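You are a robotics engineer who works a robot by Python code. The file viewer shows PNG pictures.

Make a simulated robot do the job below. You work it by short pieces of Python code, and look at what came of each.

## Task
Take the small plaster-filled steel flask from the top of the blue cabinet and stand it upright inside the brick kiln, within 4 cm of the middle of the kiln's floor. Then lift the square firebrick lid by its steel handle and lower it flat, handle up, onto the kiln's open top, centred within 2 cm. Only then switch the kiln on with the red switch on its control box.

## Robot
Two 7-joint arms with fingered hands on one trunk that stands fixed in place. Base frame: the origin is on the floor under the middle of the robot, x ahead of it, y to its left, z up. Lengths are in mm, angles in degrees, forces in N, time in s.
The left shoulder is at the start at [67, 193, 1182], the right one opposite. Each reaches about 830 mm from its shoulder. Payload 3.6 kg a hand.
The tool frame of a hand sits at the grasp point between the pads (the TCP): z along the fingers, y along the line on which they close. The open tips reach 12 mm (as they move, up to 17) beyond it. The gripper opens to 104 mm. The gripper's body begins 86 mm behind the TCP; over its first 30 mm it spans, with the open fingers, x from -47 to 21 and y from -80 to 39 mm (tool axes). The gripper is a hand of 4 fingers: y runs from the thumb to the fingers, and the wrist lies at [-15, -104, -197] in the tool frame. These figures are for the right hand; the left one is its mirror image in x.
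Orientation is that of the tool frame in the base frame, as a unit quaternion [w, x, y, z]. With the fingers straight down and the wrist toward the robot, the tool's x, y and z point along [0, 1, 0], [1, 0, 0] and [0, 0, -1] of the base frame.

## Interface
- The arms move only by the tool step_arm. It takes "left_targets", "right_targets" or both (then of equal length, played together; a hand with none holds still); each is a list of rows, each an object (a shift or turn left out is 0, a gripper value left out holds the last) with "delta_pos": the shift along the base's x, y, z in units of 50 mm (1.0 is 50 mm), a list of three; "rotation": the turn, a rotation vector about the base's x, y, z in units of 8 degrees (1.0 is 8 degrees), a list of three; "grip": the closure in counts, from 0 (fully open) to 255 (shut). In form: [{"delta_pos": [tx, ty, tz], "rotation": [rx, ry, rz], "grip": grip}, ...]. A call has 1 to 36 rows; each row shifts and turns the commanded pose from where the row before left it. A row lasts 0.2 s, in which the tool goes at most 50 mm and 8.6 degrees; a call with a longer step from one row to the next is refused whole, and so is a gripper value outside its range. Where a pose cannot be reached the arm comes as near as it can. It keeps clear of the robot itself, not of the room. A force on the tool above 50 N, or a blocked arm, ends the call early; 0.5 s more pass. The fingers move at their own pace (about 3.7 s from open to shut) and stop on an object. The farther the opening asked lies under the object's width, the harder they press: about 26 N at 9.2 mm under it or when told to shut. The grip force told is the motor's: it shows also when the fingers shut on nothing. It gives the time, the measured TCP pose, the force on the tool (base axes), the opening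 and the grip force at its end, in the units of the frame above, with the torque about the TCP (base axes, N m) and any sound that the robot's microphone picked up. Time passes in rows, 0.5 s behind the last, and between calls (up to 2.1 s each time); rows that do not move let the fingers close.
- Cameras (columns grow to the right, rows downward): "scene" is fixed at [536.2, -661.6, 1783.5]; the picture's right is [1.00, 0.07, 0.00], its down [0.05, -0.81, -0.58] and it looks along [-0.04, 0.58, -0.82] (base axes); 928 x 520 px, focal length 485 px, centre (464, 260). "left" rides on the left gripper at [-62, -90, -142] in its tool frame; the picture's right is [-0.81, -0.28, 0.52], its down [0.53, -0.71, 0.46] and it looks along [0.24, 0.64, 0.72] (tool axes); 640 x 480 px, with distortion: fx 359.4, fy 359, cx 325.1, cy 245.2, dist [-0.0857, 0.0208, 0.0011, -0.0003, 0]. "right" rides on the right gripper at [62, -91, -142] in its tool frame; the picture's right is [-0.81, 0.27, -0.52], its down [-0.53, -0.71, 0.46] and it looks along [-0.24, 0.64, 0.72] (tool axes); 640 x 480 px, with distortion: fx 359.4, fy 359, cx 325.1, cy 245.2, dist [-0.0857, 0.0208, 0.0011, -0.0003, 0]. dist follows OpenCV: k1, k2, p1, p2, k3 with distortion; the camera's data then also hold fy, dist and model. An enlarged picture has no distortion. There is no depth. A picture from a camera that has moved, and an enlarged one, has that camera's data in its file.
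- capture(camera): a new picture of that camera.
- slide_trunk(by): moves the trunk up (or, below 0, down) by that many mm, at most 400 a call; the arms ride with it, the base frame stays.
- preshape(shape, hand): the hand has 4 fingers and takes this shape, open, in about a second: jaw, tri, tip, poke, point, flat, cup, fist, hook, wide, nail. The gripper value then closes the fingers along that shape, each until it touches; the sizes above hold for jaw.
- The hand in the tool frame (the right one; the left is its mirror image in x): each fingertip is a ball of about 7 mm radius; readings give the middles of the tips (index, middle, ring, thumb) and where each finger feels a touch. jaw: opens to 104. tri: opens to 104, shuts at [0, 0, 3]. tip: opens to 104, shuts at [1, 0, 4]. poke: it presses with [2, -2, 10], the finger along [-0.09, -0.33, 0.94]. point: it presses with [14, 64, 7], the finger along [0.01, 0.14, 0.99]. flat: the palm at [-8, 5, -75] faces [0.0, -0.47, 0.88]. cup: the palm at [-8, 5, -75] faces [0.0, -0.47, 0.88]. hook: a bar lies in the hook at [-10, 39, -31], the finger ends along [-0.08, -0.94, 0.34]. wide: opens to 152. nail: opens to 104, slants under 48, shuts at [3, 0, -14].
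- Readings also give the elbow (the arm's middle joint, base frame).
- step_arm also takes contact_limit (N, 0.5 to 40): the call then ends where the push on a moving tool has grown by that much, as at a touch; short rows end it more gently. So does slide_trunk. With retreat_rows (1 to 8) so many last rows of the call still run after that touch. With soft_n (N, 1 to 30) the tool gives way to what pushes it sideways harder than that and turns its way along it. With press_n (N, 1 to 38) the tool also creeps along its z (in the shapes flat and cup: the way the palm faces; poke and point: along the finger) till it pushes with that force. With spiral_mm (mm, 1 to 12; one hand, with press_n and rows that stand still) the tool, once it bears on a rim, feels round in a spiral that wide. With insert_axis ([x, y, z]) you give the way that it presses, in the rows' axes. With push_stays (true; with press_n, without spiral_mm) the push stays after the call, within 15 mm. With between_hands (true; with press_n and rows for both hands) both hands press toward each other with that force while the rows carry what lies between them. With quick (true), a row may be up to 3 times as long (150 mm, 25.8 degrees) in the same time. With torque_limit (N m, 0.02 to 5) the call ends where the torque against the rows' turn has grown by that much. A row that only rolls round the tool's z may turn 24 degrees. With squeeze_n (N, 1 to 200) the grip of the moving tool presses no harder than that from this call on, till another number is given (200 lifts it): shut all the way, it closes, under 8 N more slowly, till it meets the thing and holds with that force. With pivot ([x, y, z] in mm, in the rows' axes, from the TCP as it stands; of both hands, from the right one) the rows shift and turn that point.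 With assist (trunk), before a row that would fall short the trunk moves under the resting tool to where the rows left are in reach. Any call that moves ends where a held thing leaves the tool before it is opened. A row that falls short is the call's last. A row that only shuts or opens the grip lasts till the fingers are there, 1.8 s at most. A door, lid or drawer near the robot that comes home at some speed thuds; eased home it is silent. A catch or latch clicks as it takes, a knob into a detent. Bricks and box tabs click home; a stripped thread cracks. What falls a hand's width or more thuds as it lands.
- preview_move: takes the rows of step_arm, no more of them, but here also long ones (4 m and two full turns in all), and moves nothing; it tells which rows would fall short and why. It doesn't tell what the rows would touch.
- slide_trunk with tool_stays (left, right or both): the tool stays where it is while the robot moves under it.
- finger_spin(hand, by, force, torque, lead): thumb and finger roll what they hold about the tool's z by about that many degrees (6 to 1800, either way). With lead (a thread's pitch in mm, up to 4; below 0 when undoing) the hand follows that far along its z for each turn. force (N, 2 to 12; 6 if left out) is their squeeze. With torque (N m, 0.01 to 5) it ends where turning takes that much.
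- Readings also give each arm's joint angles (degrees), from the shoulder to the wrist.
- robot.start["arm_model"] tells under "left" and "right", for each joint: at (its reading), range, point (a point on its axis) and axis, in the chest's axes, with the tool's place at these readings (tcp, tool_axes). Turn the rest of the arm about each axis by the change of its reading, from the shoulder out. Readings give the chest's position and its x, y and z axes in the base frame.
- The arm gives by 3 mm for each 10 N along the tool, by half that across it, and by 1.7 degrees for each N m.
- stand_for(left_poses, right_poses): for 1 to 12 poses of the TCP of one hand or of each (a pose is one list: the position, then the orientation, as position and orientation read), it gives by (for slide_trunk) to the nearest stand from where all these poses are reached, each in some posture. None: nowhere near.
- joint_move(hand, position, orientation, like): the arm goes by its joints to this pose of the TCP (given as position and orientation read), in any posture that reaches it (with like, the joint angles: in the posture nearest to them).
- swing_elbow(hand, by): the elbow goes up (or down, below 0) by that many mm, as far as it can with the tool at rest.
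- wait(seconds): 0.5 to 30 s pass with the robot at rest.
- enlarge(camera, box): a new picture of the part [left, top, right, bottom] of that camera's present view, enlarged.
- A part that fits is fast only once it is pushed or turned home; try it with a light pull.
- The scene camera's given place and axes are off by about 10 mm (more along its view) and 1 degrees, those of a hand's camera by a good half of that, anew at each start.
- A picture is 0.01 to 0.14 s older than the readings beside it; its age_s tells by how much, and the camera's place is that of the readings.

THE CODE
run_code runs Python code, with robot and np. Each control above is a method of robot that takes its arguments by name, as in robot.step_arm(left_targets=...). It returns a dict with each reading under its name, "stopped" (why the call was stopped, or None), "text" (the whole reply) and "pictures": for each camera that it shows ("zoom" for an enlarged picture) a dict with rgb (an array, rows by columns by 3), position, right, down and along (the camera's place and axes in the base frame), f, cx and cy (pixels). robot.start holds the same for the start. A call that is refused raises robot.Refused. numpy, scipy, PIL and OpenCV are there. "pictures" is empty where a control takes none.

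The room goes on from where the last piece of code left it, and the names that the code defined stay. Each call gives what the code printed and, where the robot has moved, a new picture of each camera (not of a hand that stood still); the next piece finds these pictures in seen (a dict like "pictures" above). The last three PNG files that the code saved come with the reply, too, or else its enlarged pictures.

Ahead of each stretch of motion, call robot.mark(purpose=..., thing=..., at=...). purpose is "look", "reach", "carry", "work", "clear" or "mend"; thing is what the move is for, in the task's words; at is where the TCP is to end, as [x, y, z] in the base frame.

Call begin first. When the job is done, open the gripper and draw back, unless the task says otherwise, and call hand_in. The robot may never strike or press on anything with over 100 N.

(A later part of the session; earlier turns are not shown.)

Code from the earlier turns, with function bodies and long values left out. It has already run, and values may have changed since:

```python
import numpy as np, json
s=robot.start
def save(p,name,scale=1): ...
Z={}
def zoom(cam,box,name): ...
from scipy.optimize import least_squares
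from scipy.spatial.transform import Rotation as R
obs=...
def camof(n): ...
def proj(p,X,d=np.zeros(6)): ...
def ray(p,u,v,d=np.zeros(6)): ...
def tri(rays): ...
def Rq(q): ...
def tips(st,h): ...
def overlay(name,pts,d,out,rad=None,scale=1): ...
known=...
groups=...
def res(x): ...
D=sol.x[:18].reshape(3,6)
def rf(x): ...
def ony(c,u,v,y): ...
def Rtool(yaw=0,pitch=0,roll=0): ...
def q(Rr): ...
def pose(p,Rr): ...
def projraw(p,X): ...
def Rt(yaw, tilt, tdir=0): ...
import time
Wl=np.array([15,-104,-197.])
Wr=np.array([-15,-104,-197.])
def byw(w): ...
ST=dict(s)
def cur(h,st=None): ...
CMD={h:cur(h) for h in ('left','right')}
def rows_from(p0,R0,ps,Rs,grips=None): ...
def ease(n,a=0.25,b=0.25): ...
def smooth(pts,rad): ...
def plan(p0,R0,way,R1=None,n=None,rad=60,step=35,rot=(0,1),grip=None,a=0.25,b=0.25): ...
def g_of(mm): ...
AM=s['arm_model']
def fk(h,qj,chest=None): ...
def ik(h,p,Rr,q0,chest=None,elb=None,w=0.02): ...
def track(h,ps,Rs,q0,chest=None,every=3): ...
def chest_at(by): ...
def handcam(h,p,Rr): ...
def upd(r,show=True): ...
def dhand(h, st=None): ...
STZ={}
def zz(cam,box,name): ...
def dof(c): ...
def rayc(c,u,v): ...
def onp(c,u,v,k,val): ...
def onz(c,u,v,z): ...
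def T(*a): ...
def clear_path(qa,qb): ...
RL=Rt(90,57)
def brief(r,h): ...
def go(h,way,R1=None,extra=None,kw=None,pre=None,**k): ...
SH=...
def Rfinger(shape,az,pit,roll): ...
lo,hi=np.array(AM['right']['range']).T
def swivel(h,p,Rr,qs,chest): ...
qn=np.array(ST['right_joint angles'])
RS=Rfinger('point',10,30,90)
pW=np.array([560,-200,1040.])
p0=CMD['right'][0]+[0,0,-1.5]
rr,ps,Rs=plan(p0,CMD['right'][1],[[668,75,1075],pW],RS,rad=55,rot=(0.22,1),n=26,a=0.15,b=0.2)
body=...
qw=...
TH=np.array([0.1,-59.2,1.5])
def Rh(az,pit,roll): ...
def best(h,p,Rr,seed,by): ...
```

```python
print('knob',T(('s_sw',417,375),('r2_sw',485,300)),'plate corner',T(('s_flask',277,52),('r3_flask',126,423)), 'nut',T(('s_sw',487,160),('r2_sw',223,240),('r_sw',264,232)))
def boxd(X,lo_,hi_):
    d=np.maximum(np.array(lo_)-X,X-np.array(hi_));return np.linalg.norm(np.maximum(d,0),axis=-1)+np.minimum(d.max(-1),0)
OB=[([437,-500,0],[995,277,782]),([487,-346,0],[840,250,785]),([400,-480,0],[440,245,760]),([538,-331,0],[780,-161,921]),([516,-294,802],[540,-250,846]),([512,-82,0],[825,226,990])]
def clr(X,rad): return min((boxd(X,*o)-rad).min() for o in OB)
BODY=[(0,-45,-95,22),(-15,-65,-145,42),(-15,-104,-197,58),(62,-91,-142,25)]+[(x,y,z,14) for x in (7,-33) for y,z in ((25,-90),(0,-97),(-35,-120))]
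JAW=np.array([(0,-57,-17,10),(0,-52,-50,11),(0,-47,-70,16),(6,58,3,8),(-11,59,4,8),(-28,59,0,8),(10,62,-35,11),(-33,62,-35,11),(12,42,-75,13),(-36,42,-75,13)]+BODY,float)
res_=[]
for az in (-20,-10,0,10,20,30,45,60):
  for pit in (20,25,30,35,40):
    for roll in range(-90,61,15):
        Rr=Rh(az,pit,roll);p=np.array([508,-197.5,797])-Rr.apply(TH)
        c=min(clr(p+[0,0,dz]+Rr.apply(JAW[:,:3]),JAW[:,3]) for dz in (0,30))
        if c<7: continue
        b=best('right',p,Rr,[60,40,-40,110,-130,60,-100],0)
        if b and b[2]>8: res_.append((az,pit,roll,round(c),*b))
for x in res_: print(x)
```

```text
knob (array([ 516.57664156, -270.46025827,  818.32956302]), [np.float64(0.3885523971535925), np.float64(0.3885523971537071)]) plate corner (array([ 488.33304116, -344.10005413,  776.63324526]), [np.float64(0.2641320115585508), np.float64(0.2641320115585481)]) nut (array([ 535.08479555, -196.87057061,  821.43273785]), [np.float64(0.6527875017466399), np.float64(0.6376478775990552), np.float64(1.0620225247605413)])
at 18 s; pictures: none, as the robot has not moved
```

```python
OB[0]=([437,-500,0],[995,277,779]);OB[1]=([487,-346,0],[840,250,783])
PIN=np.array([(0,-25,3,8),(0,-31,-15,10),(0,-40,-48,11),(0,-43,-70,16),(6,24,4,8),(-11,24,4,8),(-28,25,0,8),(10,42,-35,11),(-33,42,-35,11),(12,42,-75,13),(-36,42,-75,13)]+BODY,float)
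t0=time.time()
print('pinch')
for az in (0,15,30,45):
  for pit in (50,60,70):
    for roll in (-75,-90,-105,-120):
        Rr=Rh(az,pit,roll);y=Rr.apply([0,1,0])
        if abs(y[0])>0.35: continue
        p=np.array([511,-197.5,813])-Rr.apply([1,0,3])
        c=min(clr(p+[0,0,dz]+Rr.apply(PIN[:,:3]),PIN[:,3]) for dz in (0,25))
        if c>2: print(az,pit,roll,y.round(2),round(c),best('right',p,Rr,[80,40,-80,110,-140,90,-20],0))
PT=np.array([(14,61,-18,9),(13,55,-42,11),(12,42,-75,13),(-36,42,-75,13),(-12,25,-40,12),(-33,25,-40,12),(-12,0,-40,11),(-33,0,-40,11),(0,-5,-20,9),(0,-30,-45,11),(0,-40,-70,16)]+BODY,float)
print('point')
for az in (-15,15,40,60):
  for pit in (25,38):
    for roll in (-135,-160,-180,-210,-240,45,60):
        Rr=Rfinger('point',az,pit,roll);p=np.array([509,-197.5,795])-Rr.apply(SH['point'][0])
        c=min(clr(p+[0,0,dz]+Rr.apply(PT[:,:3]),PT[:,3]) for dz in (0,30))
        if c>5: print(az,pit,roll,round(c),best('right',p,Rr,[80,40,-80,110,-130,80,-119-(roll if roll>-200 else -200)*(1 if roll<0 else .7)],0))
print(time.time()-t0)
```

```text
pinch
0 50 -75 [ 0.2  -0.97  0.17] 10 (array([  98.,   35., -117.,  112., -164.,  106.,    2.]), array([ 318., -350., 1082.]), 0)
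0 50 -90 [ 0. -1.  0.] 6 (array([  91.,   37., -103.,  110., -160.,  108.,    5.]), array([ 304., -356., 1058.]), 4)
0 50 -105 [-0.2  -0.97 -0.17] 3 (array([  93.,   36., -101.,  109., -149.,  105.,   16.]), array([ 310., -354., 1068.]), 10)
0 60 -75 [ 0.22 -0.97  0.13] 8 (array([  91.,   38., -102.,  111., -161.,  106.,  -15.]), array([ 301., -363., 1063.]), 3)
0 60 -90 [ 0. -1.  0.] 7 (array([  94.,   36., -100.,  108., -149.,  107.,   -3.]), array([ 311., -354., 1071.]), 8)
0 60 -105 [-0.22 -0.97 -0.13] 9 (array([  96.,   35.,  -99.,  105., -139.,  105.,    8.]), array([ 318., -349., 1079.]), 10)
0 70 -105 [-0.24 -0.97 -0.09] 3 (array([  98.,   33.,  -97.,   98., -129.,  106.,   -0.]), array([ 326., -339., 1087.]), 9)
15 50 -90 [ 0.26 -0.97  0.  ] 2 (array([ 101.,   42., -118.,  117., -164.,   94.,    4.]), array([ 304., -380., 1101.]), 0)
15 50 -105 [ 0.06 -0.98 -0.17] 2 (array([  90.,   44.,  -99.,  115., -159.,   97.,    3.]), array([ 283., -388., 1067.]), 5)
15 60 -105 [ 0.03 -0.99 -0.13] 4 (array([  94.,   42.,  -98.,  111., -148.,   99.,   -4.]), array([ 297., -377., 1078.]), 16)
15 60 -120 [-0.19 -0.95 -0.25] 7 (array([  96.,   40.,  -97.,  108., -137.,   98.,    6.]), array([ 304., -372., 1086.]), 17)
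15 70 -120 [-0.23 -0.96 -0.17] 9 (array([  98.,   37.,  -96.,  100., -127.,  102.,   -2.]), array([ 319., -355., 1091.]), 13)
point
-15 25 -135 10 (array([  94.,   27., -105.,  105., -154.,  102.,   69.]), array([ 331., -309., 1061.]), 10)
-15 25 -160 10 (array([  96.,   37., -101.,  113., -151.,   91.,   85.]), array([ 313., -357., 1080.]), 13)
-15 25 -180 10 (array([  94.,   46.,  -97.,  118., -152.,   79.,   97.]), array([ 284., -397., 1088.]), 12)
-15 25 -210 10 (array([  84.,   60.,  -87.,  122., -159.,   60.,  117.]), array([ 220., -447., 1084.]), 5)
-15 25 -240 10 (array([  19.,   15.,    4.,  122., -153.,   60.,   64.]), array([  53., -276.,  880.]), 11)
-15 38 -135 14 (array([  97.,   29., -101.,  102., -139.,   98.,   59.]), array([ 336., -316., 1079.]), 17)
-15 38 -210 9 (array([  91.,   58.,  -87.,  115., -134.,   58.,  105.]), array([ 238., -442., 1101.]), 29)
-15 38 -240 7 (array([  36.,   50.,  -24.,  118., -142.,   56.,  102.]), array([ 125., -422.,  978.]), 22)
-15 38 60 9 None
15 25 -135 10 (array([ 118.,   30., -141.,  122., -164.,   78.,   76.]), array([ 347., -331., 1162.]), 0)
15 25 -160 10 (array([  88.,   53.,  -95.,  123., -160.,   70.,   56.]), array([ 248., -425., 1078.]), 4)
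15 25 -180 10 (array([  85.,   60.,  -87.,  122., -149.,   56.,   62.]), array([ 222., -447., 1087.]), 15)
15 25 -210 10 (array([  32.,   34.,   -8.,  115., -132.,   71.,   28.]), array([ 120., -364.,  926.]), 29)
15 38 -135 14 (array([  93.,   43., -100.,  119., -154.,   85.,   36.]), array([ 290., -385., 1076.]), 10)
15 38 -160 14 (array([  95.,   49.,  -94.,  116., -139.,   74.,   46.]), array([ 277., -408., 1095.]), 25)
15 38 -180 8 (array([  95.,   54.,  -90.,  113., -127.,   63.,   52.]), array([ 258., -427., 1103.]), 31)
40 25 -135 10 None
40 25 -160 10 (array([  36.,   49.,  -30.,  122., -145.,   62.,   -9.]), array([ 125., -418.,  974.]), 19)
40 25 -180 10 (array([  34.,   34.,  -10.,  116., -132.,   77.,  -16.]), array([ 125., -363.,  926.]), 28)
40 25 -210 7 (array([  45.,   50.,  -24.,  102., -101.,   64.,    1.]), array([ 158., -422.,  990.]), 42)
40 38 -135 14 (array([  83.,   58.,  -91.,  124., -158.,   65.,    7.]), array([ 224., -441., 1074.]), 6)
40 38 -160 14 (array([  89.,   58.,  -88.,  119., -134.,   61.,   14.]), array([ 235., -441., 1094.]), 25)
40 38 -180 14 (array([  56.,   47.,  -38.,  111., -125.,   79.,    2.]), array([ 198., -408.,  996.]), 33)
60 25 -135 10 (array([  18.,   14.,    9.,  120., -139.,   71.,  -93.]), array([  47., -273.,  880.]), 24)
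60 25 -160 10 (array([  28.,   34.,   -5.,  115., -127.,   75.,  -55.]), array([ 103., -363.,  922.]), 29)
60 25 -180 10 (array([  44.,   50.,  -24.,  107., -108.,   68.,  -34.]), array([ 152., -423.,  988.]), 37)
60 38 -135 14 (array([  33.,   49.,  -27.,  122., -144.,   64.,  -53.]), array([ 115., -420.,  972.]), 20)
60 38 -160 14 (array([  47.,   49.,  -33.,  116., -128.,   75.,  -35.]), array([ 166., -417.,  987.]), 28)
60 38 -180 14 (array([  90.,   60.,  -83.,  106., -101.,   56.,  -16.]), array([ 231., -447., 1104.]), 38)
9.035481452941895
at 18 s; pictures: none, as the robot has not moved
```

```python
for RW,pW in ((Rh(30,35,-70),[620,-235,1030.]),(Rh(15,45,-45),[620,-235,1030.])):
    rr,ps,Rs=plan(p0,CMD['right'][1],[[668,75,1085],pW],RW,rad=60,rot=(0.22,1),n=18,a=0.15,b=0.2)
    print([ (p+Rr.apply(body))[:,2].min().round() for p,Rr in zip(ps,Rs)],[p[1].round() for p in ps],max(np.linalg.norm(x['rotation'])*8 for x in rr))
    qw=track('right',ps,Rs,qn,every=6)
    for by in (-100,-200,-300,-415):
        qw=track('right',ps[-1:],Rs[-1:],qw,chest_at(by));print('      best',best('right',ps[-1],RW,qw,by))
    print(robot.preview_move(right_targets=rr)['text'])
```

```text
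[np.float64(928.0), np.float64(945.0), np.float64(972.0), np.float64(1002.0), np.float64(1032.0), np.float64(1055.0), np.float64(1061.0), np.float64(1055.0), np.float64(1049.0), np.float64(1042.0), np.float64(1036.0), np.float64(1030.0), np.float64(1025.0), np.float64(1020.0), np.float64(1015.0), np.float64(1013.0), np.float64(1011.0), np.float64(1010.0)] [np.float64(75.0), np.float64(75.0), np.float64(75.0), np.float64(75.0), np.float64(74.0), np.float64(60.0), np.float64(33.0), np.float64(3.0), np.float64(-26.0), np.float64(-55.0), np.float64(-84.0), np.float64(-113.0), np.float64(-142.0), np.float64(-171.0), np.float64(-199.0), np.float64(-219.0), np.float64(-231.0), np.float64(-235.0)] 5.783485441607566
[668.  75. 938.] [ 108.   -0.  -84.   55. -132.   70. -119.] 0.0 elbow [ 377. -161. 1139.] wrist [ 564.   60. 1135.]
[ 661.   33. 1076.] [ 117.   13.  -76.   77. -132.   80. -107.] 0.0 elbow [ 379. -234. 1189.] wrist [ 530.    4. 1255.]
[ 634. -142. 1047.] [  97.   49.  -70.  114. -158.   70.  -72.] 0.0 elbow [ 283. -410. 1116.] wrist [ 444. -173. 1159.]
[ 620. -235. 1030.] [  59.   53.  -29.  118. -164.   61.  -77.] 21.4 elbow [ 197. -432. 1027.] wrist [ 416. -267. 1121.]
[ 620. -235. 1030.] [  73.   53.  -26.  126. -160.   76.  -78.] 0.0 elbow [ 243. -432.  951.] wrist [ 409. -249. 1102.]
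      best (array([ 126.,   70.,  -92.,  126., -157.,   65.,  -46.]), array([ 226., -474., 1094.]), 7)
[ 620. -235. 1030.] [  93.   50.  -23.  126. -148.   91.  -83.] 0.0 elbow [ 305. -425.  897.] wrist [ 409. -249. 1102.]
      best (array([ 101.,   59.,  -35.,  126., -144.,   85.,  -75.]), array([ 285., -449.,  933.]), 18)
[ 620. -235. 1030.] [ 116.   45.  -23.  119. -141.  103.  -89.] 0.0 elbow [ 366. -404.  861.] wrist [ 409. -249. 1102.]
      best (array([ 130.,   58.,  -45.,  119., -131.,   92.,  -77.]), array([ 318., -446.,  909.]), 23)
[ 620. -235. 1030.] [ 143.   37.  -26.  103. -139.  113.  -97.] 0.0 elbow [ 410. -371.  839.] wrist [ 409. -249. 1102.]
      best (array([ 162.,   53.,  -57.,  103., -119.,   96.,  -82.]), array([ 337., -425.,  883.]), 8)
right hand would fall short: row 15, 16, 17 (row 15: joint 5 at its end (1 is at the shoulder); short by 10.0 mm and 2.0 degrees; another posture of the arm reaches the last pose; with assist the robot looks for a place from which the rows are in reach)
right fingertips at the last pose, as now bent (base frame): [[647.0, -254.0, 1043.0], [642.0, -264.0, 1030.0], [629.0, -270.0, 1017.0], [600.0, -207.0, 1020.0]]
[np.float64(928.0), np.float64(945.0), np.float64(972.0), np.float64(1002.0), np.float64(1032.0), np.float64(1054.0), np.float64(1060.0), np.float64(1054.0), np.float64(1046.0), np.float64(1039.0), np.float64(1031.0), np.float64(1024.0), np.float64(1018.0), np.float64(1011.0), np.float64(1005.0), np.float64(1001.0), np.float64(998.0), np.float64(998.0)] [np.float64(75.0), np.float64(75.0), np.float64(75.0), np.float64(75.0), np.float64(74.0), np.float64(60.0), np.float64(33.0), np.float64(3.0), np.float64(-26.0), np.float64(-55.0), np.float64(-84.0), np.float64(-113.0), np.float64(-142.0), np.float64(-171.0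), np.float64(-199.0), np.float64(-219.0), np.float64(-231.0), np.float64(-235.0)] 4.626878782297425
[668.  75. 938.] [ 108.   -0.  -84.   55. -132.   70. -119.] 0.0 elbow [ 377. -161. 1139.] wrist [ 564.   60. 1135.]
[ 661.   33. 1076.] [ 118.   11.  -78.   76. -132.   82. -110.] 0.0 elbow [ 379. -227. 1194.] wrist [ 529.   14. 1255.]
[ 634. -142. 1047.] [ 104.   46.  -77.  113. -159.   77.  -81.] 0.0 elbow [ 300. -398. 1135.] wrist [ 444. -149. 1164.]
[ 620. -235. 1030.] [ 152.   44. -147.  119. -164.   65.  -26.] 19.3 elbow [ 275. -396. 1301.] wrist [ 419. -213. 1129.]
[ 620. -235. 1030.] [ 170.   53. -144.  126. -157.   63.  -39.] 0.0 elbow [ 239. -431. 1219.] wrist [ 411. -225. 1110.]
      best (array([ 127.,   65.,  -91.,  126., -159.,   73.,  -66.]), array([ 246., -463., 1098.]), 5)
[ 620. -235. 1030.] [ 170.   63. -116.  126. -139.   71.  -66.] 0.0 elbow [ 239. -457. 1091.] wrist [ 411. -225. 1110.]
      best (array([ 153.,   65.,  -96.,  126., -140.,   76.,  -72.]), array([ 254., -462., 1055.]), 17)
[ 620. -235. 1030.] [ 170.   61.  -92.  118. -125.   81.  -82.] 0.0 elbow [ 269. -451.  998.] wrist [ 411. -225. 1110.]
      best (array([ 132.,   53.,  -45.,  118., -137.,   99.,  -98.]), array([ 340., -428.,  915.]), 16)
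[ 620. -235. 1030.] [ 170.   51.  -67.  102. -121.   95.  -99.] 0.0 elbow [ 330. -417.  908.] wrist [ 411. -225. 1110.]
      best (array([ 160.,   47.,  -54.,  102., -127.,  102., -104.]), array([ 358., -405.,  889.]), 10)
right hand would fall short: row 16, 17 (row 16: joint 3, 5 at its end (1 is at the shoulder); short by 18.0 mm and 3.0 degrees; another posture of the arm reaches the last pose; with assist the robot looks for a place from which the rows are in reach)
right fingertips at the last pose, as now bent (base frame): [[648.0, -248.0, 1049.0], [643.0, -262.0, 1041.0], [630.0, -272.0, 1031.0], [599.0, -213.0, 1012.0]]
at 18 s; pictures: scene
```

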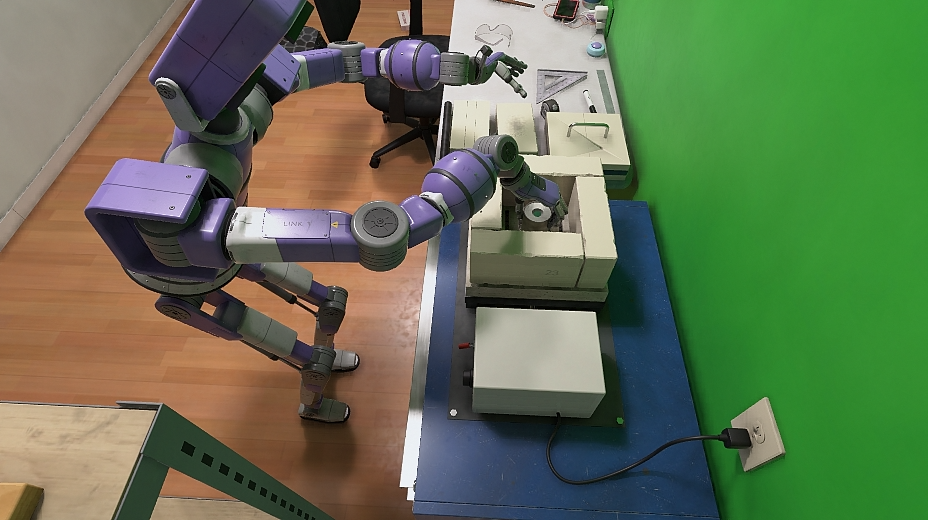

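```python
out=[]
for az,pit,roll in [(45,45,-100),(60,35,-100),(60,45,-100),(60,35,-120),(70,30,-110),(45,55,-70),(70,45,-90),(75,30,-90)]:
  for w in ([450,-290,1090],[480,-300,1090],[450,-330,1090]):
    Rr=Rh(az,pit,roll);p=np.array(w)-Rr.apply(Wr)
    c=clr(p+Rr.apply(JAW[:,:3]),JAW[:,3])
    bs=[best('right',p,Rr,[100,45,-60,110,-130,70,-80],by) for by in (0,-200,-415)]
    print(az,pit,roll,w,p.round(),'clr',round(c),[(b[2],b[1].tolist()) if b else None for b in bs])
```

```text
45 45 -100 [450, -290, 1090] [ 621. -267.  948.] clr -7 [(18, [220.0, -461.0, 1132.0]), (25, [276.0, -454.0, 928.0]), (10, [330.0, -436.0, 871.0])]
45 45 -100 [480, -300, 1090] [ 651. -277.  948.] clr -5 [(21, [236.0, -451.0, 1133.0]), (28, [287.0, -448.0, 932.0]), (11, [342.0, -428.0, 870.0])]
45 45 -100 [450, -330, 1090] [ 621. -307.  948.] clr 18 [(22, [200.0, -471.0, 1132.0]), (29, [252.0, -468.0, 929.0]), (5, [306.0, -451.0, 870.0])]
60 35 -100 [450, -290, 1090] [ 621. -204.  974.] clr 14 [(25, [203.0, -426.0, 1024.0]), (28, [275.0, -454.0, 928.0]), (11, [383.0, -406.0, 833.0])]
60 35 -100 [480, -300, 1090] [ 651. -214.  974.] clr 14 [(29, [222.0, -418.0, 1031.0]), (35, [287.0, -448.0, 932.0]), (14, [389.0, -399.0, 834.0])]
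60 35 -100 [450, -330, 1090] [ 621. -244.  974.] clr 14 [(32, [188.0, -435.0, 1026.0]), (31, [252.0, -468.0, 929.0]), (15, [359.0, -428.0, 833.0])]
60 45 -100 [450, -290, 1090] [ 609. -224.  948.] clr -7 [(26, [220.0, -461.0, 1132.0]), (28, [275.0, -454.0, 928.0]), (10, [330.0, -436.0, 871.0])]
60 45 -100 [480, -300, 1090] [ 639. -234.  948.] clr -7 [(31, [236.0, -451.0, 1133.0]), (35, [287.0, -448.0, 932.0]), (11, [341.0, -428.0, 870.0])]
60 45 -100 [450, -330, 1090] [ 609. -264.  948.] clr -7 [(32, [200.0, -471.0, 1132.0]), (31, [252.0, -468.0, 929.0]), (7, [359.0, -428.0, 833.0])]
60 35 -120 [450, -290, 1090] [ 604. -218.  945.] clr -28 [(34, [220.0, -461.0, 1132.0]), (28, [276.0, -454.0, 928.0]), (10, [330.0, -436.0, 871.0])]
60 35 -120 [480, -300, 1090] [ 634. -228.  945.] clr -28 [(39, [236.0, -451.0, 1133.0]), (32, [287.0, -448.0, 932.0]), (11, [342.0, -428.0, 870.0])]
60 35 -120 [450, -330, 1090] [ 604. -258.  945.] clr -28 [(40, [200.0, -471.0, 1132.0]), (31, [252.0, -468.0, 929.0]), (5, [306.0, -451.0, 870.0])]
70 30 -110 [450, -290, 1090] [ 601. -175.  973.] clr 4 [(37, [220.0, -461.0, 1132.0]), (28, [275.0, -454.0, 928.0]), (13, [383.0, -406.0, 833.0])]
70 30 -110 [480, -300, 1090] [ 631. -185.  973.] clr 4 [(45, [236.0, -451.0, 1133.0]), (35, [287.0, -448.0, 932.0]), (15, [389.0, -399.0, 834.0])]
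70 30 -110 [450, -330, 1090] [ 601. -215.  973.] clr 4 [(40, [188.0, -435.0, 1026.0]), (31, [252.0, -468.0, 929.0]), (15, [359.0, -428.0, 833.0])]
45 55 -70 [450, -290, 1090] [ 624. -247.  957.] clr 25 [(14, [203.0, -426.0, 1024.0]), (28, [275.0, -454.0, 928.0]), (10, [330.0, -436.0, 870.0])]
45 55 -70 [480, -300, 1090] [ 654. -257.  957.] clr 25 [(17, [236.0, -451.0, 1133.0]), (35, [287.0, -448.0, 932.0]), (11, [341.0, -428.0, 870.0])]
45 55 -70 [450, -330, 1090] [ 624. -287.  957.] clr 25 [(20, [188.0, -435.0, 1026.0]), (31, [252.0, -468.0, 929.0]), (11, [359.0, -428.0, 833.0])]
70 45 -90 [450, -290, 1090] [ 599. -185.  961.] clr 13 [(34, [203.0, -426.0, 1024.0]), (28, [275.0, -454.0, 928.0]), (13, [383.0, -406.0, 833.0])]
70 45 -90 [480, -300, 1090] [ 629. -195.  961.] clr 13 [(40, [236.0, -451.0, 1133.0]), (35, [287.0, -448.0, 932.0]), (15, [389.0, -399.0, 834.0])]
70 45 -90 [450, -330, 1090] [ 599. -225.  961.] clr 13 [(40, [188.0, -435.0, 1026.0]), (31, [252.0, -468.0, 929.0]), (15, [359.0, -428.0, 833.0])]
75 30 -90 [450, -290, 1090] [ 597. -145. 1004.] clr 51 [(37, [202.0, -374.0, 966.0]), (28, [308.0, -409.0, 867.0]), (26, [383.0, -406.0, 833.0])]
75 30 -90 [480, -300, 1090] [ 627. -155. 1004.] clr 51 [(46, [222.0, -418.0, 1031.0]), (35, [317.0, -404.0, 874.0]), (27, [389.0, -399.0, 834.0])]
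75 30 -90 [450, -330, 1090] [ 597. -185. 1004.] clr 51 [(40, [192.0, -385.0, 970.0]), (31, [288.0, -426.0, 870.0]), (25, [359.0, -428.0, 833.0])]
at 18 s; pictures: none, as the robot has not moved
```

```python
RW=Rh(75,30,-90);pW=np.array([615,-190,1010.])
rr,ps,Rs=plan(p0,CMD['right'][1],[[668,75,1080],[635,-100,1050],pW],RW,rad=55,rot=(0.22,1),n=18,a=0.2,b=0.2)
print([(round(p[1]),round((p+Rr.apply(body))[:,2].min())) for p,Rr in zip(ps,Rs)],max(np.linalg.norm(x['rotation'])*8 for x in rr))
print([round(clr(p+Rr.apply(JAW[:,:3]),JAW[:,3])) for p,Rr in zip(ps,Rs)])
pv=robot.preview_move(right_targets=rr)['text'];print(pv)
assert 'fall short' not in pv and max(np.linalg.norm(x['rotation'])*8 for x in rr)<8.5
r=upd(robot.step_arm(right_targets=[{'delta_pos':[0,0,-1.5/50]},{'grip':g_of(78)}]),False);brief(r,'right')
CMD['right']=(p0,CMD['right'][1])
```

```text
[(75, 927), (75, 938), (75, 958), (75, 985), (75, 1013), (71, 1040), (53, 1058), (25, 1058), (-2, 1052), (-29, 1045), (-56, 1039), (-82, 1031), (-109, 1021), (-134, 1010), (-159, 998), (-176, 989), (-187, 984), (-190, 982)] 5.477462521119281
[-65, -54, -34, -7, 21, 48, 67, 67, 61, 54, 47, 48, 54, 66, 73, 64, 59, 57]
every row is in reach
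right fingertips at the last pose, as now bent (base frame): [[650.0, -192.0, 1014.0], [649.0, -200.0, 1000.0], [638.0, -210.0, 987.0], [582.0, -177.0, 1011.0]]
t 19.3 stopped None
   right_position [667.7, 74.9, 932.3]
   right_orientation [0.001, 0.706, 0.708, 0.001]
   right_ft_force [-0.3, 0.7, 0.3]
   right_ft_torque [-0.01, -0.02, 0.0]
   right_finger_gap 81.0
   right_finger_force 0.2
   right_shape jaw
   right_fingertips [[5.8, 45.8, 4.0], [-10.7, 45.1, 4.6], [-27.2, 45.7, 1.6], [-0.3, -48.2, 3.4]]
   right_joint angles [107.8, -0.7, -84.0, 54.8, -132.8, 69.4, -119.1]
   right_elbow [376.9, -161.2, 1136.4]
   right joints allow a turn about the tool's z of [30.0, -40.0]
   trunk travel left (down, up) [-416.0, 121.0]
   chest position [49.9, 0.0, 1191.8]
at 19 s; pictures: scene, right
```

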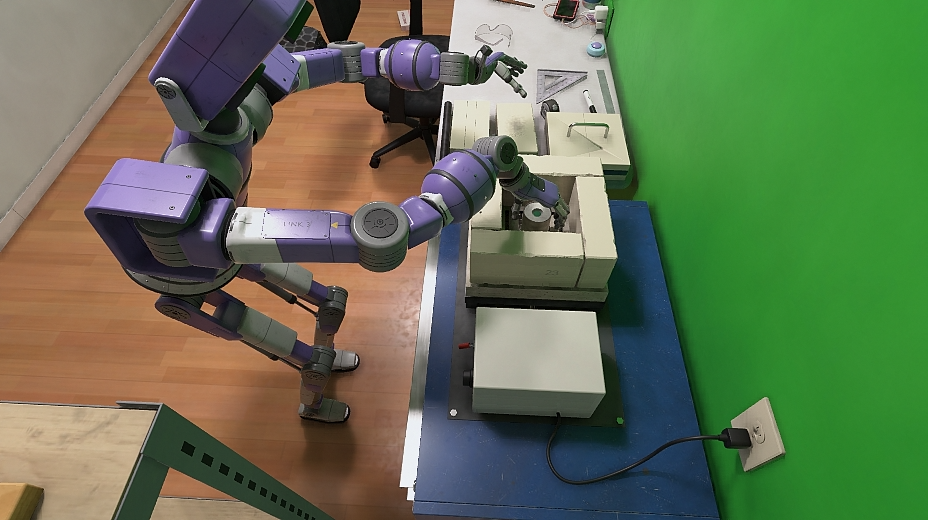

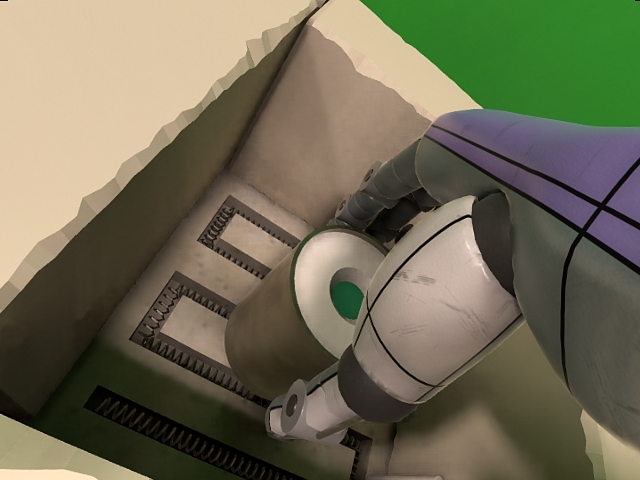

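```python
robot.mark(purpose='clear',thing='steel flask',at=pW.tolist())
r=upd(robot.step_arm(right_targets=rr),False);brief(r,'right')
CMD['right']=(pW,RW) if not r['stopped'] else cur('right')
zz('scene',[480,160,600,250],'s5')
zz('left',[330,295,540,480],'l2_lid')
zz('left',[220,170,420,480],'l2_tips')
overlay('l2_tips',tips(ST,'left'),dof('l2_tips'),'l2_tips.png',7)
```

```text
t 23.4 stopped None
   right_position [617.4, -190.2, 1009.4]
   right_orientation [-0.305, 0.687, 0.526, 0.398]
   right_ft_force [0.3, -0.1, -0.4]
   right_ft_torque [0.01, -0.03, 0.0]
   right_finger_gap 81.0
   right_finger_force 0.0
   right_shape jaw
   right_fingertips [[5.8, 45.8, 4.0], [-10.7, 45.1, 4.6], [-28.4, 45.7, -0.2], [-0.3, -48.2, 3.4]]
   right_joint angles [77.3, 62.2, -54.1, 98.8, -100.1, 25.9, -116.6]
   right_elbow [205.0, -459.4, 1092.7]
   right joints allow a turn about the tool's z of [140.0, 0.0]
   trunk travel left (down, up) [-416.0, 121.0]
   chest position [48.8, -1.3, 1192.6]
at 23 s; pictures: scene, right, s5.png, l2_lid.png, l2_tips.png
```

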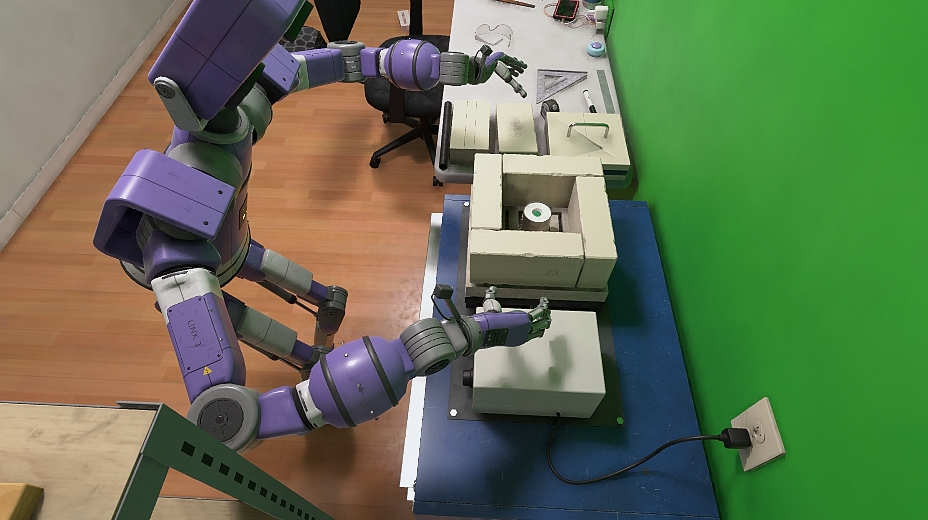

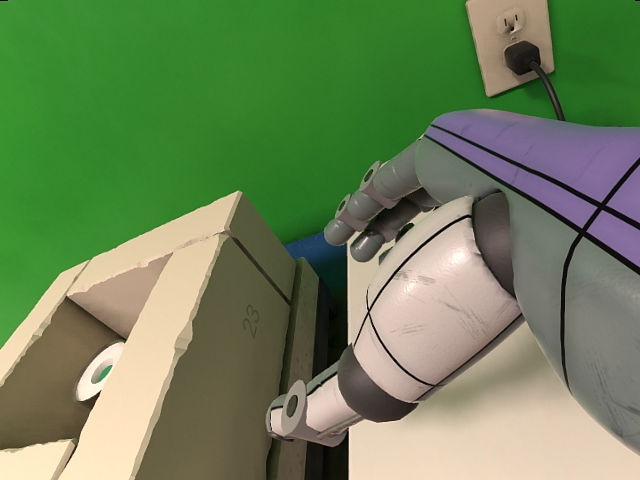

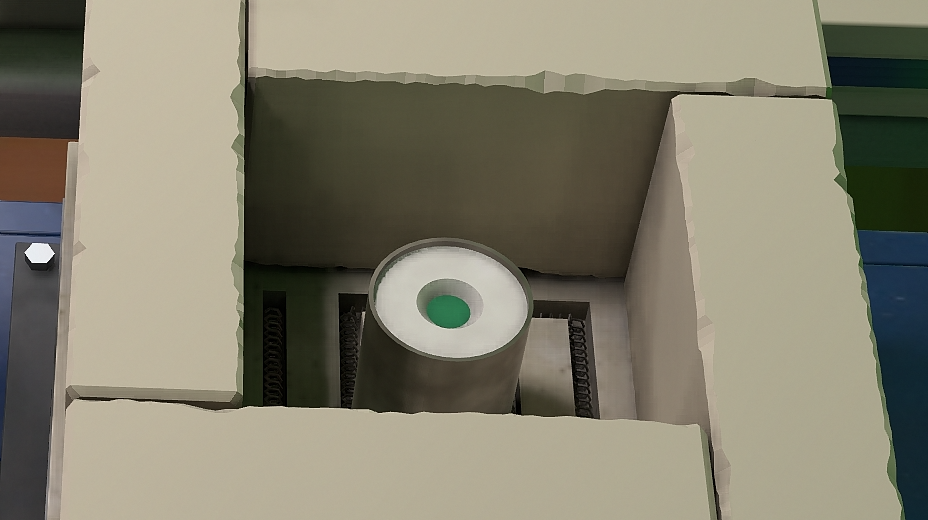

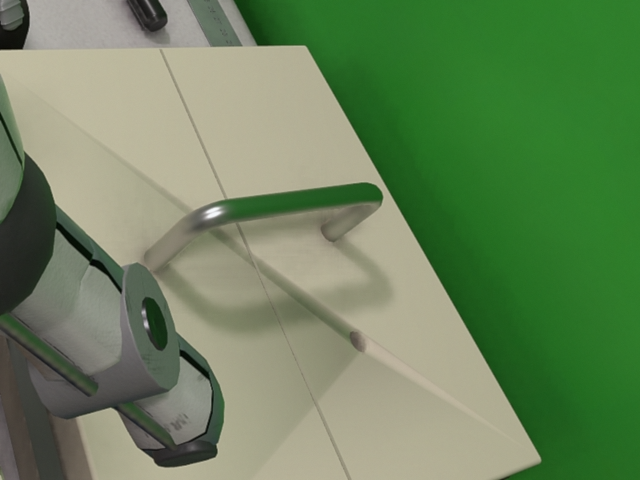

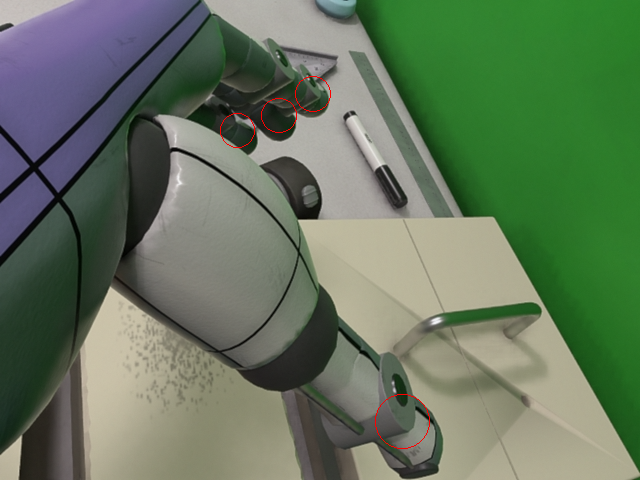

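```python
print('flask top centre',onz('s5',451,299,953))
obs['lid_c']+= [('l2_lid',541,460)]
obs['lid_hole']+=[('l2_lid',357,341),('s_handle',601,505)]
obs['lid_fl']=[('s_lid',604,161),('s_handle',805,104),('l2_lid',306,46)]
obs['lid_seam']=[('s_handle',385,93),('l2_lid',162,49)]
obs['leg_far']=[('s_handle',641,376),('l2_lid',329,231)]
obs['green']=[('r3_flask',494,196),('r2_flask',458,194),('s_flask',392,281),('r_flask',390,235)]
obs['boltFR']+=[('r2_flask',82,361),('r3_flask',85,382)]
obs['LB_far_out']+=[('r4_kiln',233,26)];obs['FB_out_left']+=[('r4_kiln',317,83)];obs['groove1']+=[('r4_kiln',239,229)];obs['groove2']+=[('r4_kiln',210,273)]
obs['sw_tip']+=[('r2_sw',212,350)];obs['sw_redbase']+=[('r2_sw',220,270)]
known+=[('s4',tips(STZ['s4'],'right')[3],375,267),('s4',tips(STZ['s4'],'right')[2],499,300),
 ('r3_tips',tips(STZ['r3_tips'],'right')[0],340,70),('r3_tips',tips(STZ['r3_tips'],'right')[1],374,95),
 ('l2_tips',tips(STZ['l2_tips'],'left')[0],312,99),('l2_tips',tips(STZ['l2_tips'],'left')[1],279,122)]
names=list(obs)
groups=groups[:3]+[(['lid_c','lid_hole','lid_fl','lid_seam','leg_far'],0.7)]
views=sorted({c.split('_')[0] for n in names for c,_,_ in obs[n] if c[0]!='s'})
DR={}
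def dofD(c,Dm):
    if c[0]=='s': return Dm[0]
    h='right' if c[0]=='r' else 'left'
    if c not in DR: DR[c]=(cur(h,STZ.get(c,s))[1]*cur(h,s)[1].inv()).as_matrix()
    d=Dm[camof(c)];return np.r_[DR[c]@d[:3],DR[c]@d[3:]]
nv=len(views)
def res(x):
    Dm=x[:18].reshape(3,6);V=dict(zip(views,x[18:18+6*nv].reshape(-1,6)));Pp=dict(zip(names,x[18+6*nv:].reshape(-1,3)));r=[]
    for n in names:
        for c,u,v in obs[n]:
            p=Z[c]; r+=list((proj(p,Pp[n],dofD(c,Dm)+V.get(c.split('_')[0],0))-[u,v])/max(1.0,p['f']/1200))
    for c,X,u,v in known: r+=list((proj(Z[c],X,dofD(c,Dm))-[u,v])/(4 if c[0]=='s' else 2.5))
    for g,sg in groups:
        z=np.array([Pp[n][2] for n in g]); r+=list((z-z.mean())/sg)
    r+=list(Dm[0]/[7,7,10,.7,.7,.7])+list(Dm[1]/[5,5,5,.5,.5,.5])+list(Dm[2]/[5,5,5,.5,.5,.5])
    for v in V.values(): r+=list(v/[.6,.6,.6,.12,.12,.12])
    return np.array(r)
X0=[T(*obs[n])[0] for n in names]
sol=least_squares(res,np.r_[D.ravel(),np.zeros(6*nv),np.ravel(X0)],max_nfev=15)
D=sol.x[:18].reshape(3,6);P=dict(zip(names,sol.x[18+6*nv:].reshape(-1,3)))
print(D.round(2),sol.cost)
for n in names: print(n,P[n].round(1))
zl=np.mean([P[n][2] for n in groups[3][0]])
print('legs',onz('s_handle',213,364,zl),onz('s_handle',641,376,zl),'NL',onz('s_lid',260,152,zl))
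def plane(c,a,b):
    o,r1=rayc(c,*a);_,r2=rayc(c,*b);n=np.cross(r1,r2);n/=np.linalg.norm(n);return n,n@o
n1,d1=plane('s_handle',(320,223.5),(600,231.5));n2,d2=plane('l2_lid',(240,209.5),(350,194.5))
for x in (810,848,885): print('bar',x,np.linalg.solve([n1[1:],n2[1:]],[d1-n1[0]*x,d2-n2[0]*x]))
print(onp('s_handle',450,227,1,P['leg_far'][1]),onp('l2_lid',290,202.5,1,P['leg_far'][1]))
```

```text
flask top centre [667.97137004  72.40037307 953.        ]
[[  5.85   7.15 -12.6    0.44   0.27  -1.03]
 [  6.72  -6.29 -11.69  -0.26   0.09  -0.39]
 [  5.44   0.52   2.12   0.72  -0.04   0.1 ]] 33.2516554896856
LB_far_out [815.1 217.8 989.7]
FB_out_left [816.6 151.5 989.6]
FB_in_left [754.3 151.5 990.8]
FB_out_right [815.4 -73.4 990.2]
FB_in_right [753.1 -72.9 990.4]
RB_far_in [749.1 -14.6 989.8]
RB_near_out [522.2 -73.8 989.8]
RB_near_in [522.8 -13.7 990.3]
NB_right_in [584.4  -8.2 989.7]
NB_right_out [522.9  -7.6 989.3]
NB_left_out [522.9 216.8 989.7]
NB_left_in [583.3 216.8 989.8]
boltFL [501.6 239.  789.4]
boltFR [ 500.8 -332.3  789.8]
box_farleft [ 778.1 -160.3  920.8]
box_frontleft [ 540.5 -161.   920.9]
box_frontright [ 540.6 -327.   920.8]
lid_c [961.9 397.  804.2]
lid_hole [888.9 460.4 804.3]
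sw_tip [ 505.4 -196.4  813.1]
sw_redbase [ 527.5 -196.1  821.3]
floor_farleft [752.8 151.5 880.2]
groove1 [739.  142.1 877.1]
groove2 [697.3 141.6 877.7]
lid_fl [962.6 623.9 804.1]
lid_seam [850.4 622.7 804.5]
leg_far [905.3 511.  804.3]
green [ 533.6 -434.2  849.9]
legs [794.85331573 510.70196568 804.26572377] [905.16998617 510.79882978 804.26572377] NL [736.50900864 623.64851954 804.26572377]
bar 810 [508.60991969 851.58459167]
bar 848 [508.99801235 851.24199507]
bar 885 [509.37589205 850.90841416]
[846.79820654 511.02251701 849.70973428] [847.07332193 511.02251701 846.18968352]
at 23 s; pictures: none, as the robot has not moved
```

```python
robot.mark(purpose='reach',thing='steel handle of the firebrick lid',at=[848,510,841])
r=upd(robot.slide_trunk(by=-270,tool_stays='both'))
```

```text
time: 28.1
left_position: [639.8, 480.0, 1010.6]
left_orientation: [0.476, 0.002, 0.879, -0.001]
left_ft_force: [0.7, -0.4, 0.2]
left_ft_torque: [0.04, 0.01, 0.02]
left_finger_gap: 103.8
left_finger_force: 0.0
left_shape: jaw
left_fingertips: [[-6.4, 57.7, 3.7], [10.7, 58.9, 4.2], [28.3, 60.4, -0.4], [0.6, -59.2, 1.6]]
left_joint angles: [114.6, 59.1, -24.8, 99.5, 24.7, -100.9, 107.7]
left_elbow: [295.1, 453.5, 888.5]
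right_position: [616.8, -188.7, 1009.6]
right_orientation: [-0.305, 0.687, 0.526, 0.398]
right_ft_force: [0.3, 0.2, -0.8]
right_ft_torque: [0.03, 0.0, -0.01]
right_finger_gap: 81.0
right_finger_force: 0.1
right_shape: jaw
right_fingertips: [[5.8, 45.8, 4.0], [-10.7, 45.1, 4.6], [-28.4, 45.7, -0.2], [-0.3, -48.2, 3.4]]
right_joint angles: [121.5, 61.6, -39.1, 104.4, -93.0, 65.0, -101.9]
right_elbow: [289.5, -457.6, 902.0]
trunk travel left (down, up): [-146.0, 391.0]
chest position: [110.0, 0.5, 925.9]
chest axes: [[0.7367, 0.0, -0.6762], [0.0, 1.0, 0.0], [0.6762, 0.0, 0.7367]]
at 28 s; pictures: scene
```

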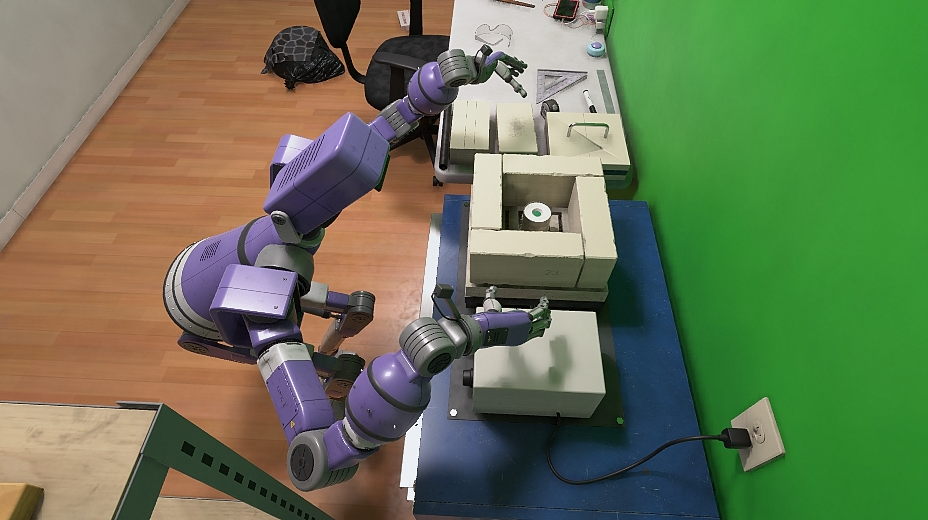

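```python
def chest_at(by):
    pit=np.radians(27-by/270*15.5);A=np.array([[np.cos(pit),0,-np.sin(pit)],[0,1,0],[np.sin(pit),0,np.cos(pit)]])
    return np.array([67.5-by/270*57,0.5,1182+by])-20*A[0],A
pG=np.array([848,510,841.])
a1,ps,Rs=plan(*CMD['left'],[[815,510,925],pG+[-5,0,42]],n=11,rad=50,grip=g_of(42))
a2,ps2,Rs2=plan(ps[-1],RL,[pG],n=4)
a3,ps3,Rs3=plan(pG,RL,[pG+[0,0,75],[790,440,930]],n=12,rad=40)
ql=track('left',np.r_[ps,ps2,ps3],Rs+Rs2+Rs3,ST['left_joint angles'])
pv=robot.preview_move(left_targets=a1+a2+a3)['text'];print(pv)
if 'fall short' not in pv:
    r=upd(robot.step_arm(left_targets=a1),False);brief(r,'left');CMD['left']=(ps[-1],RL)
    zz('scene',[535,80,645,160],'s6')
    zz('left',[230,170,530,440],'l3_h')
```

```text
[ 645.  481. 1008.] [ 115.   59.  -25.   99.   24. -100.  108.] 0.0 elbow [297. 453. 884.] wrist [ 471.  376. 1102.]
[709. 492. 976.] [115.  52. -30.  85.  18. -90. 107.] 0.0 elbow [326. 431. 877.] wrist [ 536.  387. 1071.]
[788. 505. 937.] [120.  42. -34.  62.  12. -74. 106.] 0.0 elbow [366. 391. 883.] wrist [ 614.  401. 1032.]
[840. 510. 887.] [124.  33. -37.  38.   8. -58. 107.] 0.0 elbow [396. 350. 896.] wrist [666. 405. 982.]
[846. 510. 862.] [122.  33. -37.  36.   7. -55. 109.] 0.0 elbow [397. 346. 888.] wrist [672. 406. 957.]
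[848. 510. 844.] [121.  32. -38.  35.   6. -53. 111.] 0.0 elbow [398. 344. 881.] wrist [674. 406. 939.]
[848. 510. 884.] [126.  31. -38.  32.   7. -55. 107.] 0.0 elbow [402. 339. 905.] wrist [674. 405. 979.]
[828. 486. 920.] [124.  35. -37.  48.   8. -67. 108.] 0.0 elbow [392. 356. 896.] wrist [ 654.  381. 1015.]
[797. 449. 928.] [118.  38. -36.  67.   9. -79. 112.] 0.0 elbow [378. 374. 873.] wrist [ 624.  344. 1023.]
[790. 440. 930.] [118.  39. -36.  70.   9. -82. 112.] 0.0 elbow [375. 376. 870.] wrist [ 616.  336. 1025.]
every row is in reach
left fingertips at the last pose, as now bent (base frame): [[796.0, 497.0, 933.0], [787.0, 498.0, 918.0], [775.0, 499.0, 906.0], [791.0, 380.0, 929.0]]
t 30.7 stopped None
   left_position [842.6, 508.7, 881.9]
   left_orientation [0.477, 0.002, 0.879, 0.0]
   left_ft_force [1.0, -0.3, 1.3]
   left_ft_torque [0.04, -0.01, 0.03]
   left_finger_gap 42.5
   left_finger_force 0.0
   left_shape jaw
   left_fingertips [[-5.9, 28.9, 5.0], [11.5, 28.1, 4.1], [27.2, 28.5, 0.1], [-0.1, -29.5, 2.4]]
   left_joint angles [124.2, 32.4, -35.7, 36.9, 6.9, -56.9, 106.6]
   left_elbow [396.4, 344.5, 894.5]
   left joints allow a turn about the tool's z of [90.0, -10.0]
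   trunk travel left (down, up) [-146.0, 391.0]
   chest position [111.5, -0.2, 923.6]
at 31 s; pictures: scene, left, s6.png, l3_h.png
```

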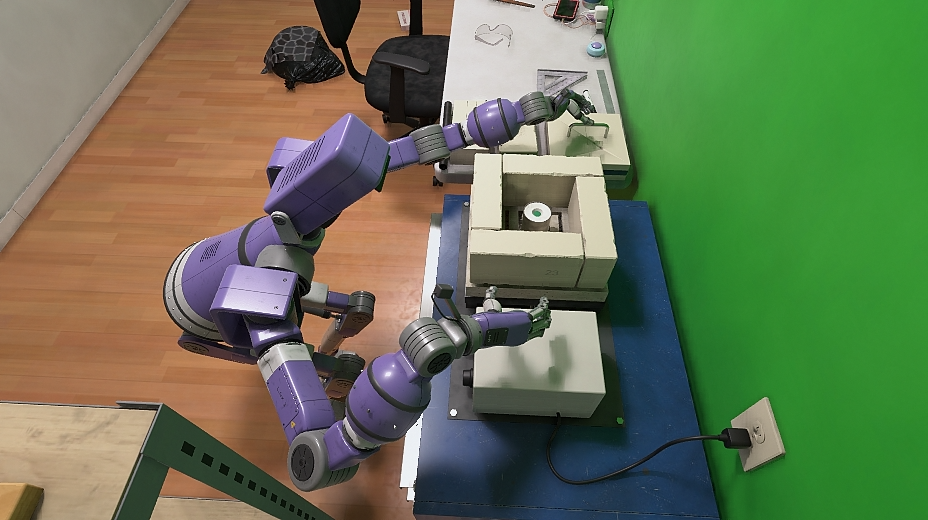

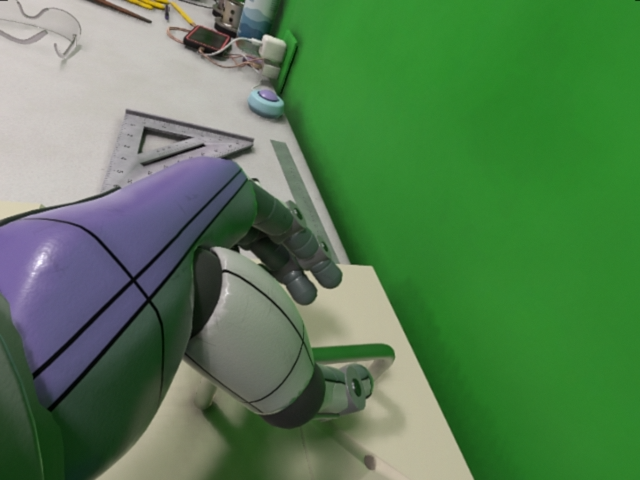

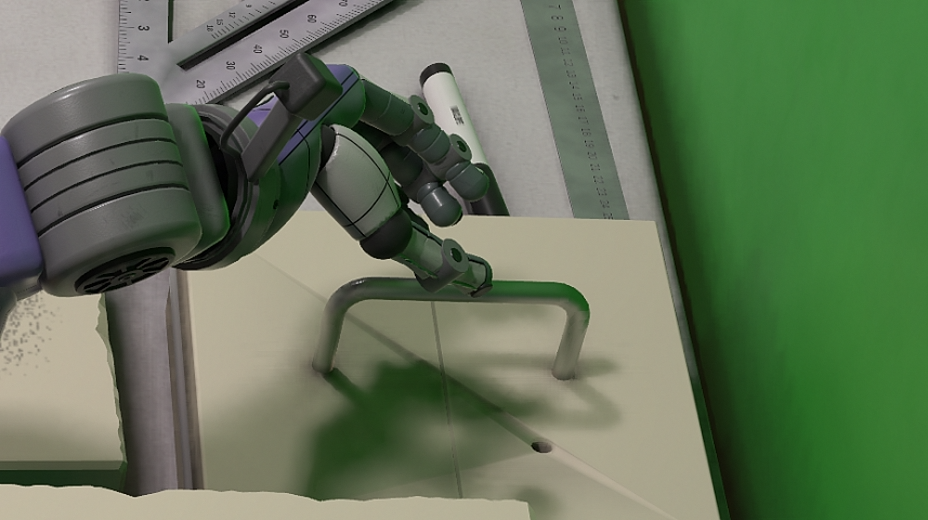

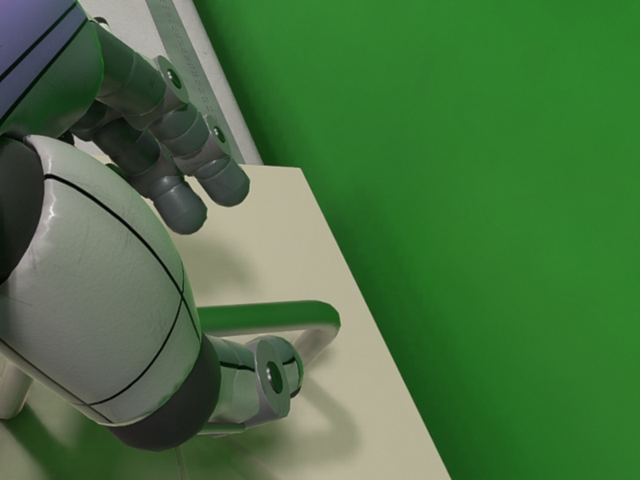

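```python
n3,d3=plane('l3_h',(210,321),(300,315.5))
for x in (848,885): print('bar',x,np.linalg.solve([n1[1:],n3[1:]],[d1-n1[0]*x,d3-n3[0]*x]))
print('corner',T(('l3_h',301,168),('s_handle',805,104),('l2_lid',306,46)))
print('near leg',onz('l3_h',6,405,804),'bar at y510',onp('l3_h',255,318,1,510))
print([proj(Z['s6'],X,D[0]).round() for X in tips(ST,'left')],[proj(Z['l3_h'],X,dof('l3_h')).round() for X in tips(ST,'left')])
bar=[np.array([x,510,850.5]) for x in (815,850,885)]
overlay('s6',list(tips(ST,'left')),D[0],'o1.png',7)
overlay('l3_h',list(tips(ST,'left'))+bar,dof('l3_h'),'o2.png',5)
```

```text
bar 848 [507.36954217 852.52883098]
bar 885 [506.76269191 852.97339504]
corner (array([962.56158135, 622.92735916, 804.46665638]), [np.float64(0.7193525191216752), np.float64(0.6395501401683261), np.float64(0.5825930217034249)])
near leg [795.00607313 508.05586604 804.        ] bar at y510 [869.48310839 510.         847.22328413]
[array([474., 189.]), array([444., 216.]), array([413., 234.]), array([473., 280.])] [array([225., 184.]), array([181., 213.]), array([136., 231.]), array([265., 367.])]
at 31 s; pictures: o1.png, o2.png
```

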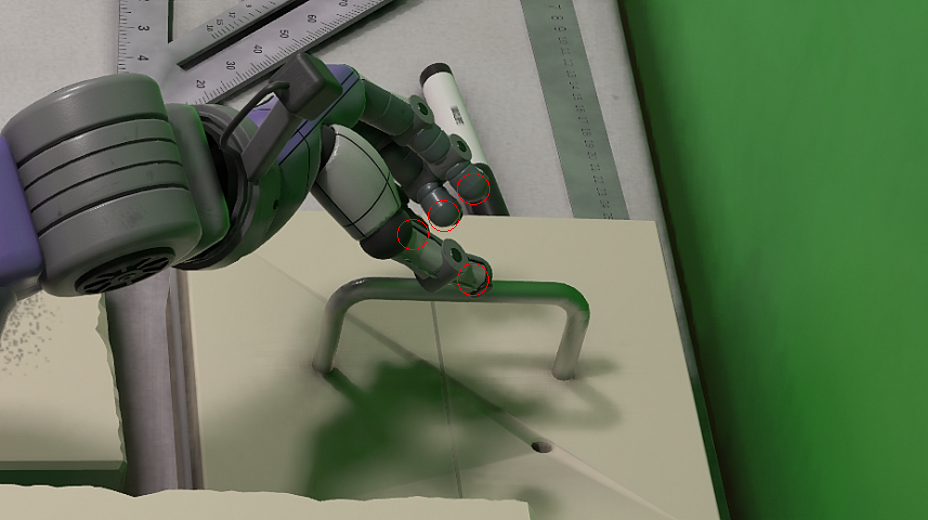

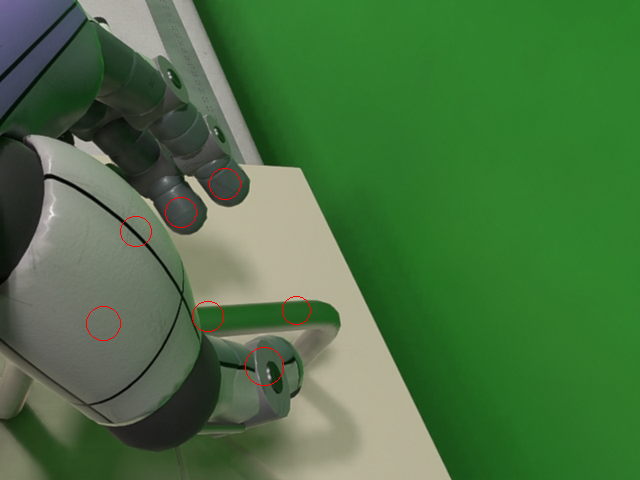

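```python
pG=np.array([847,509.5,843.])
robot.mark(purpose='reach',thing='steel handle of the firebrick lid',at=pG.round().tolist())
r=go('left',[pG],n=4,grip=g_of(30),extra=[{'grip':255}])
zz('scene',[550,95,630,155],'s7')
zz('left',[250,230,450,400],'l4_h')
```

```text
t 33.5 stopped None
   left_position [846.4, 509.6, 838.2]
   left_orientation [0.474, -0.001, 0.88, -0.001]
   left_ft_force [-1.5, -2.4, -0.1]
   left_ft_torque [-0.03, -0.02, 0.31]
   left_finger_gap 0.0
   left_finger_force 25.5
   left_shape jaw
   left_fingertips [[-10.2, 7.8, 4.7], [10.9, 2.4, 2.7], [27.0, 0.6, 0.4], [0.3, -2.3, 1.5]]
   left_touch [[-11.2, 5.3, 4.2], None, None, [-2.2, -2.6, -7.8]]
   left_joint angles [119.8, 32.3, -35.3, 36.7, 5.2, -54.0, 110.0]
   left_elbow [396.7, 342.0, 874.5]
   left joints allow a turn about the tool's z of [90.0, -10.0]
   trunk travel left (down, up) [-146.0, 391.0]
   chest position [111.2, 0.5, 924.7]
at 34 s; pictures: scene, left, s7.png, l4_h.png
```

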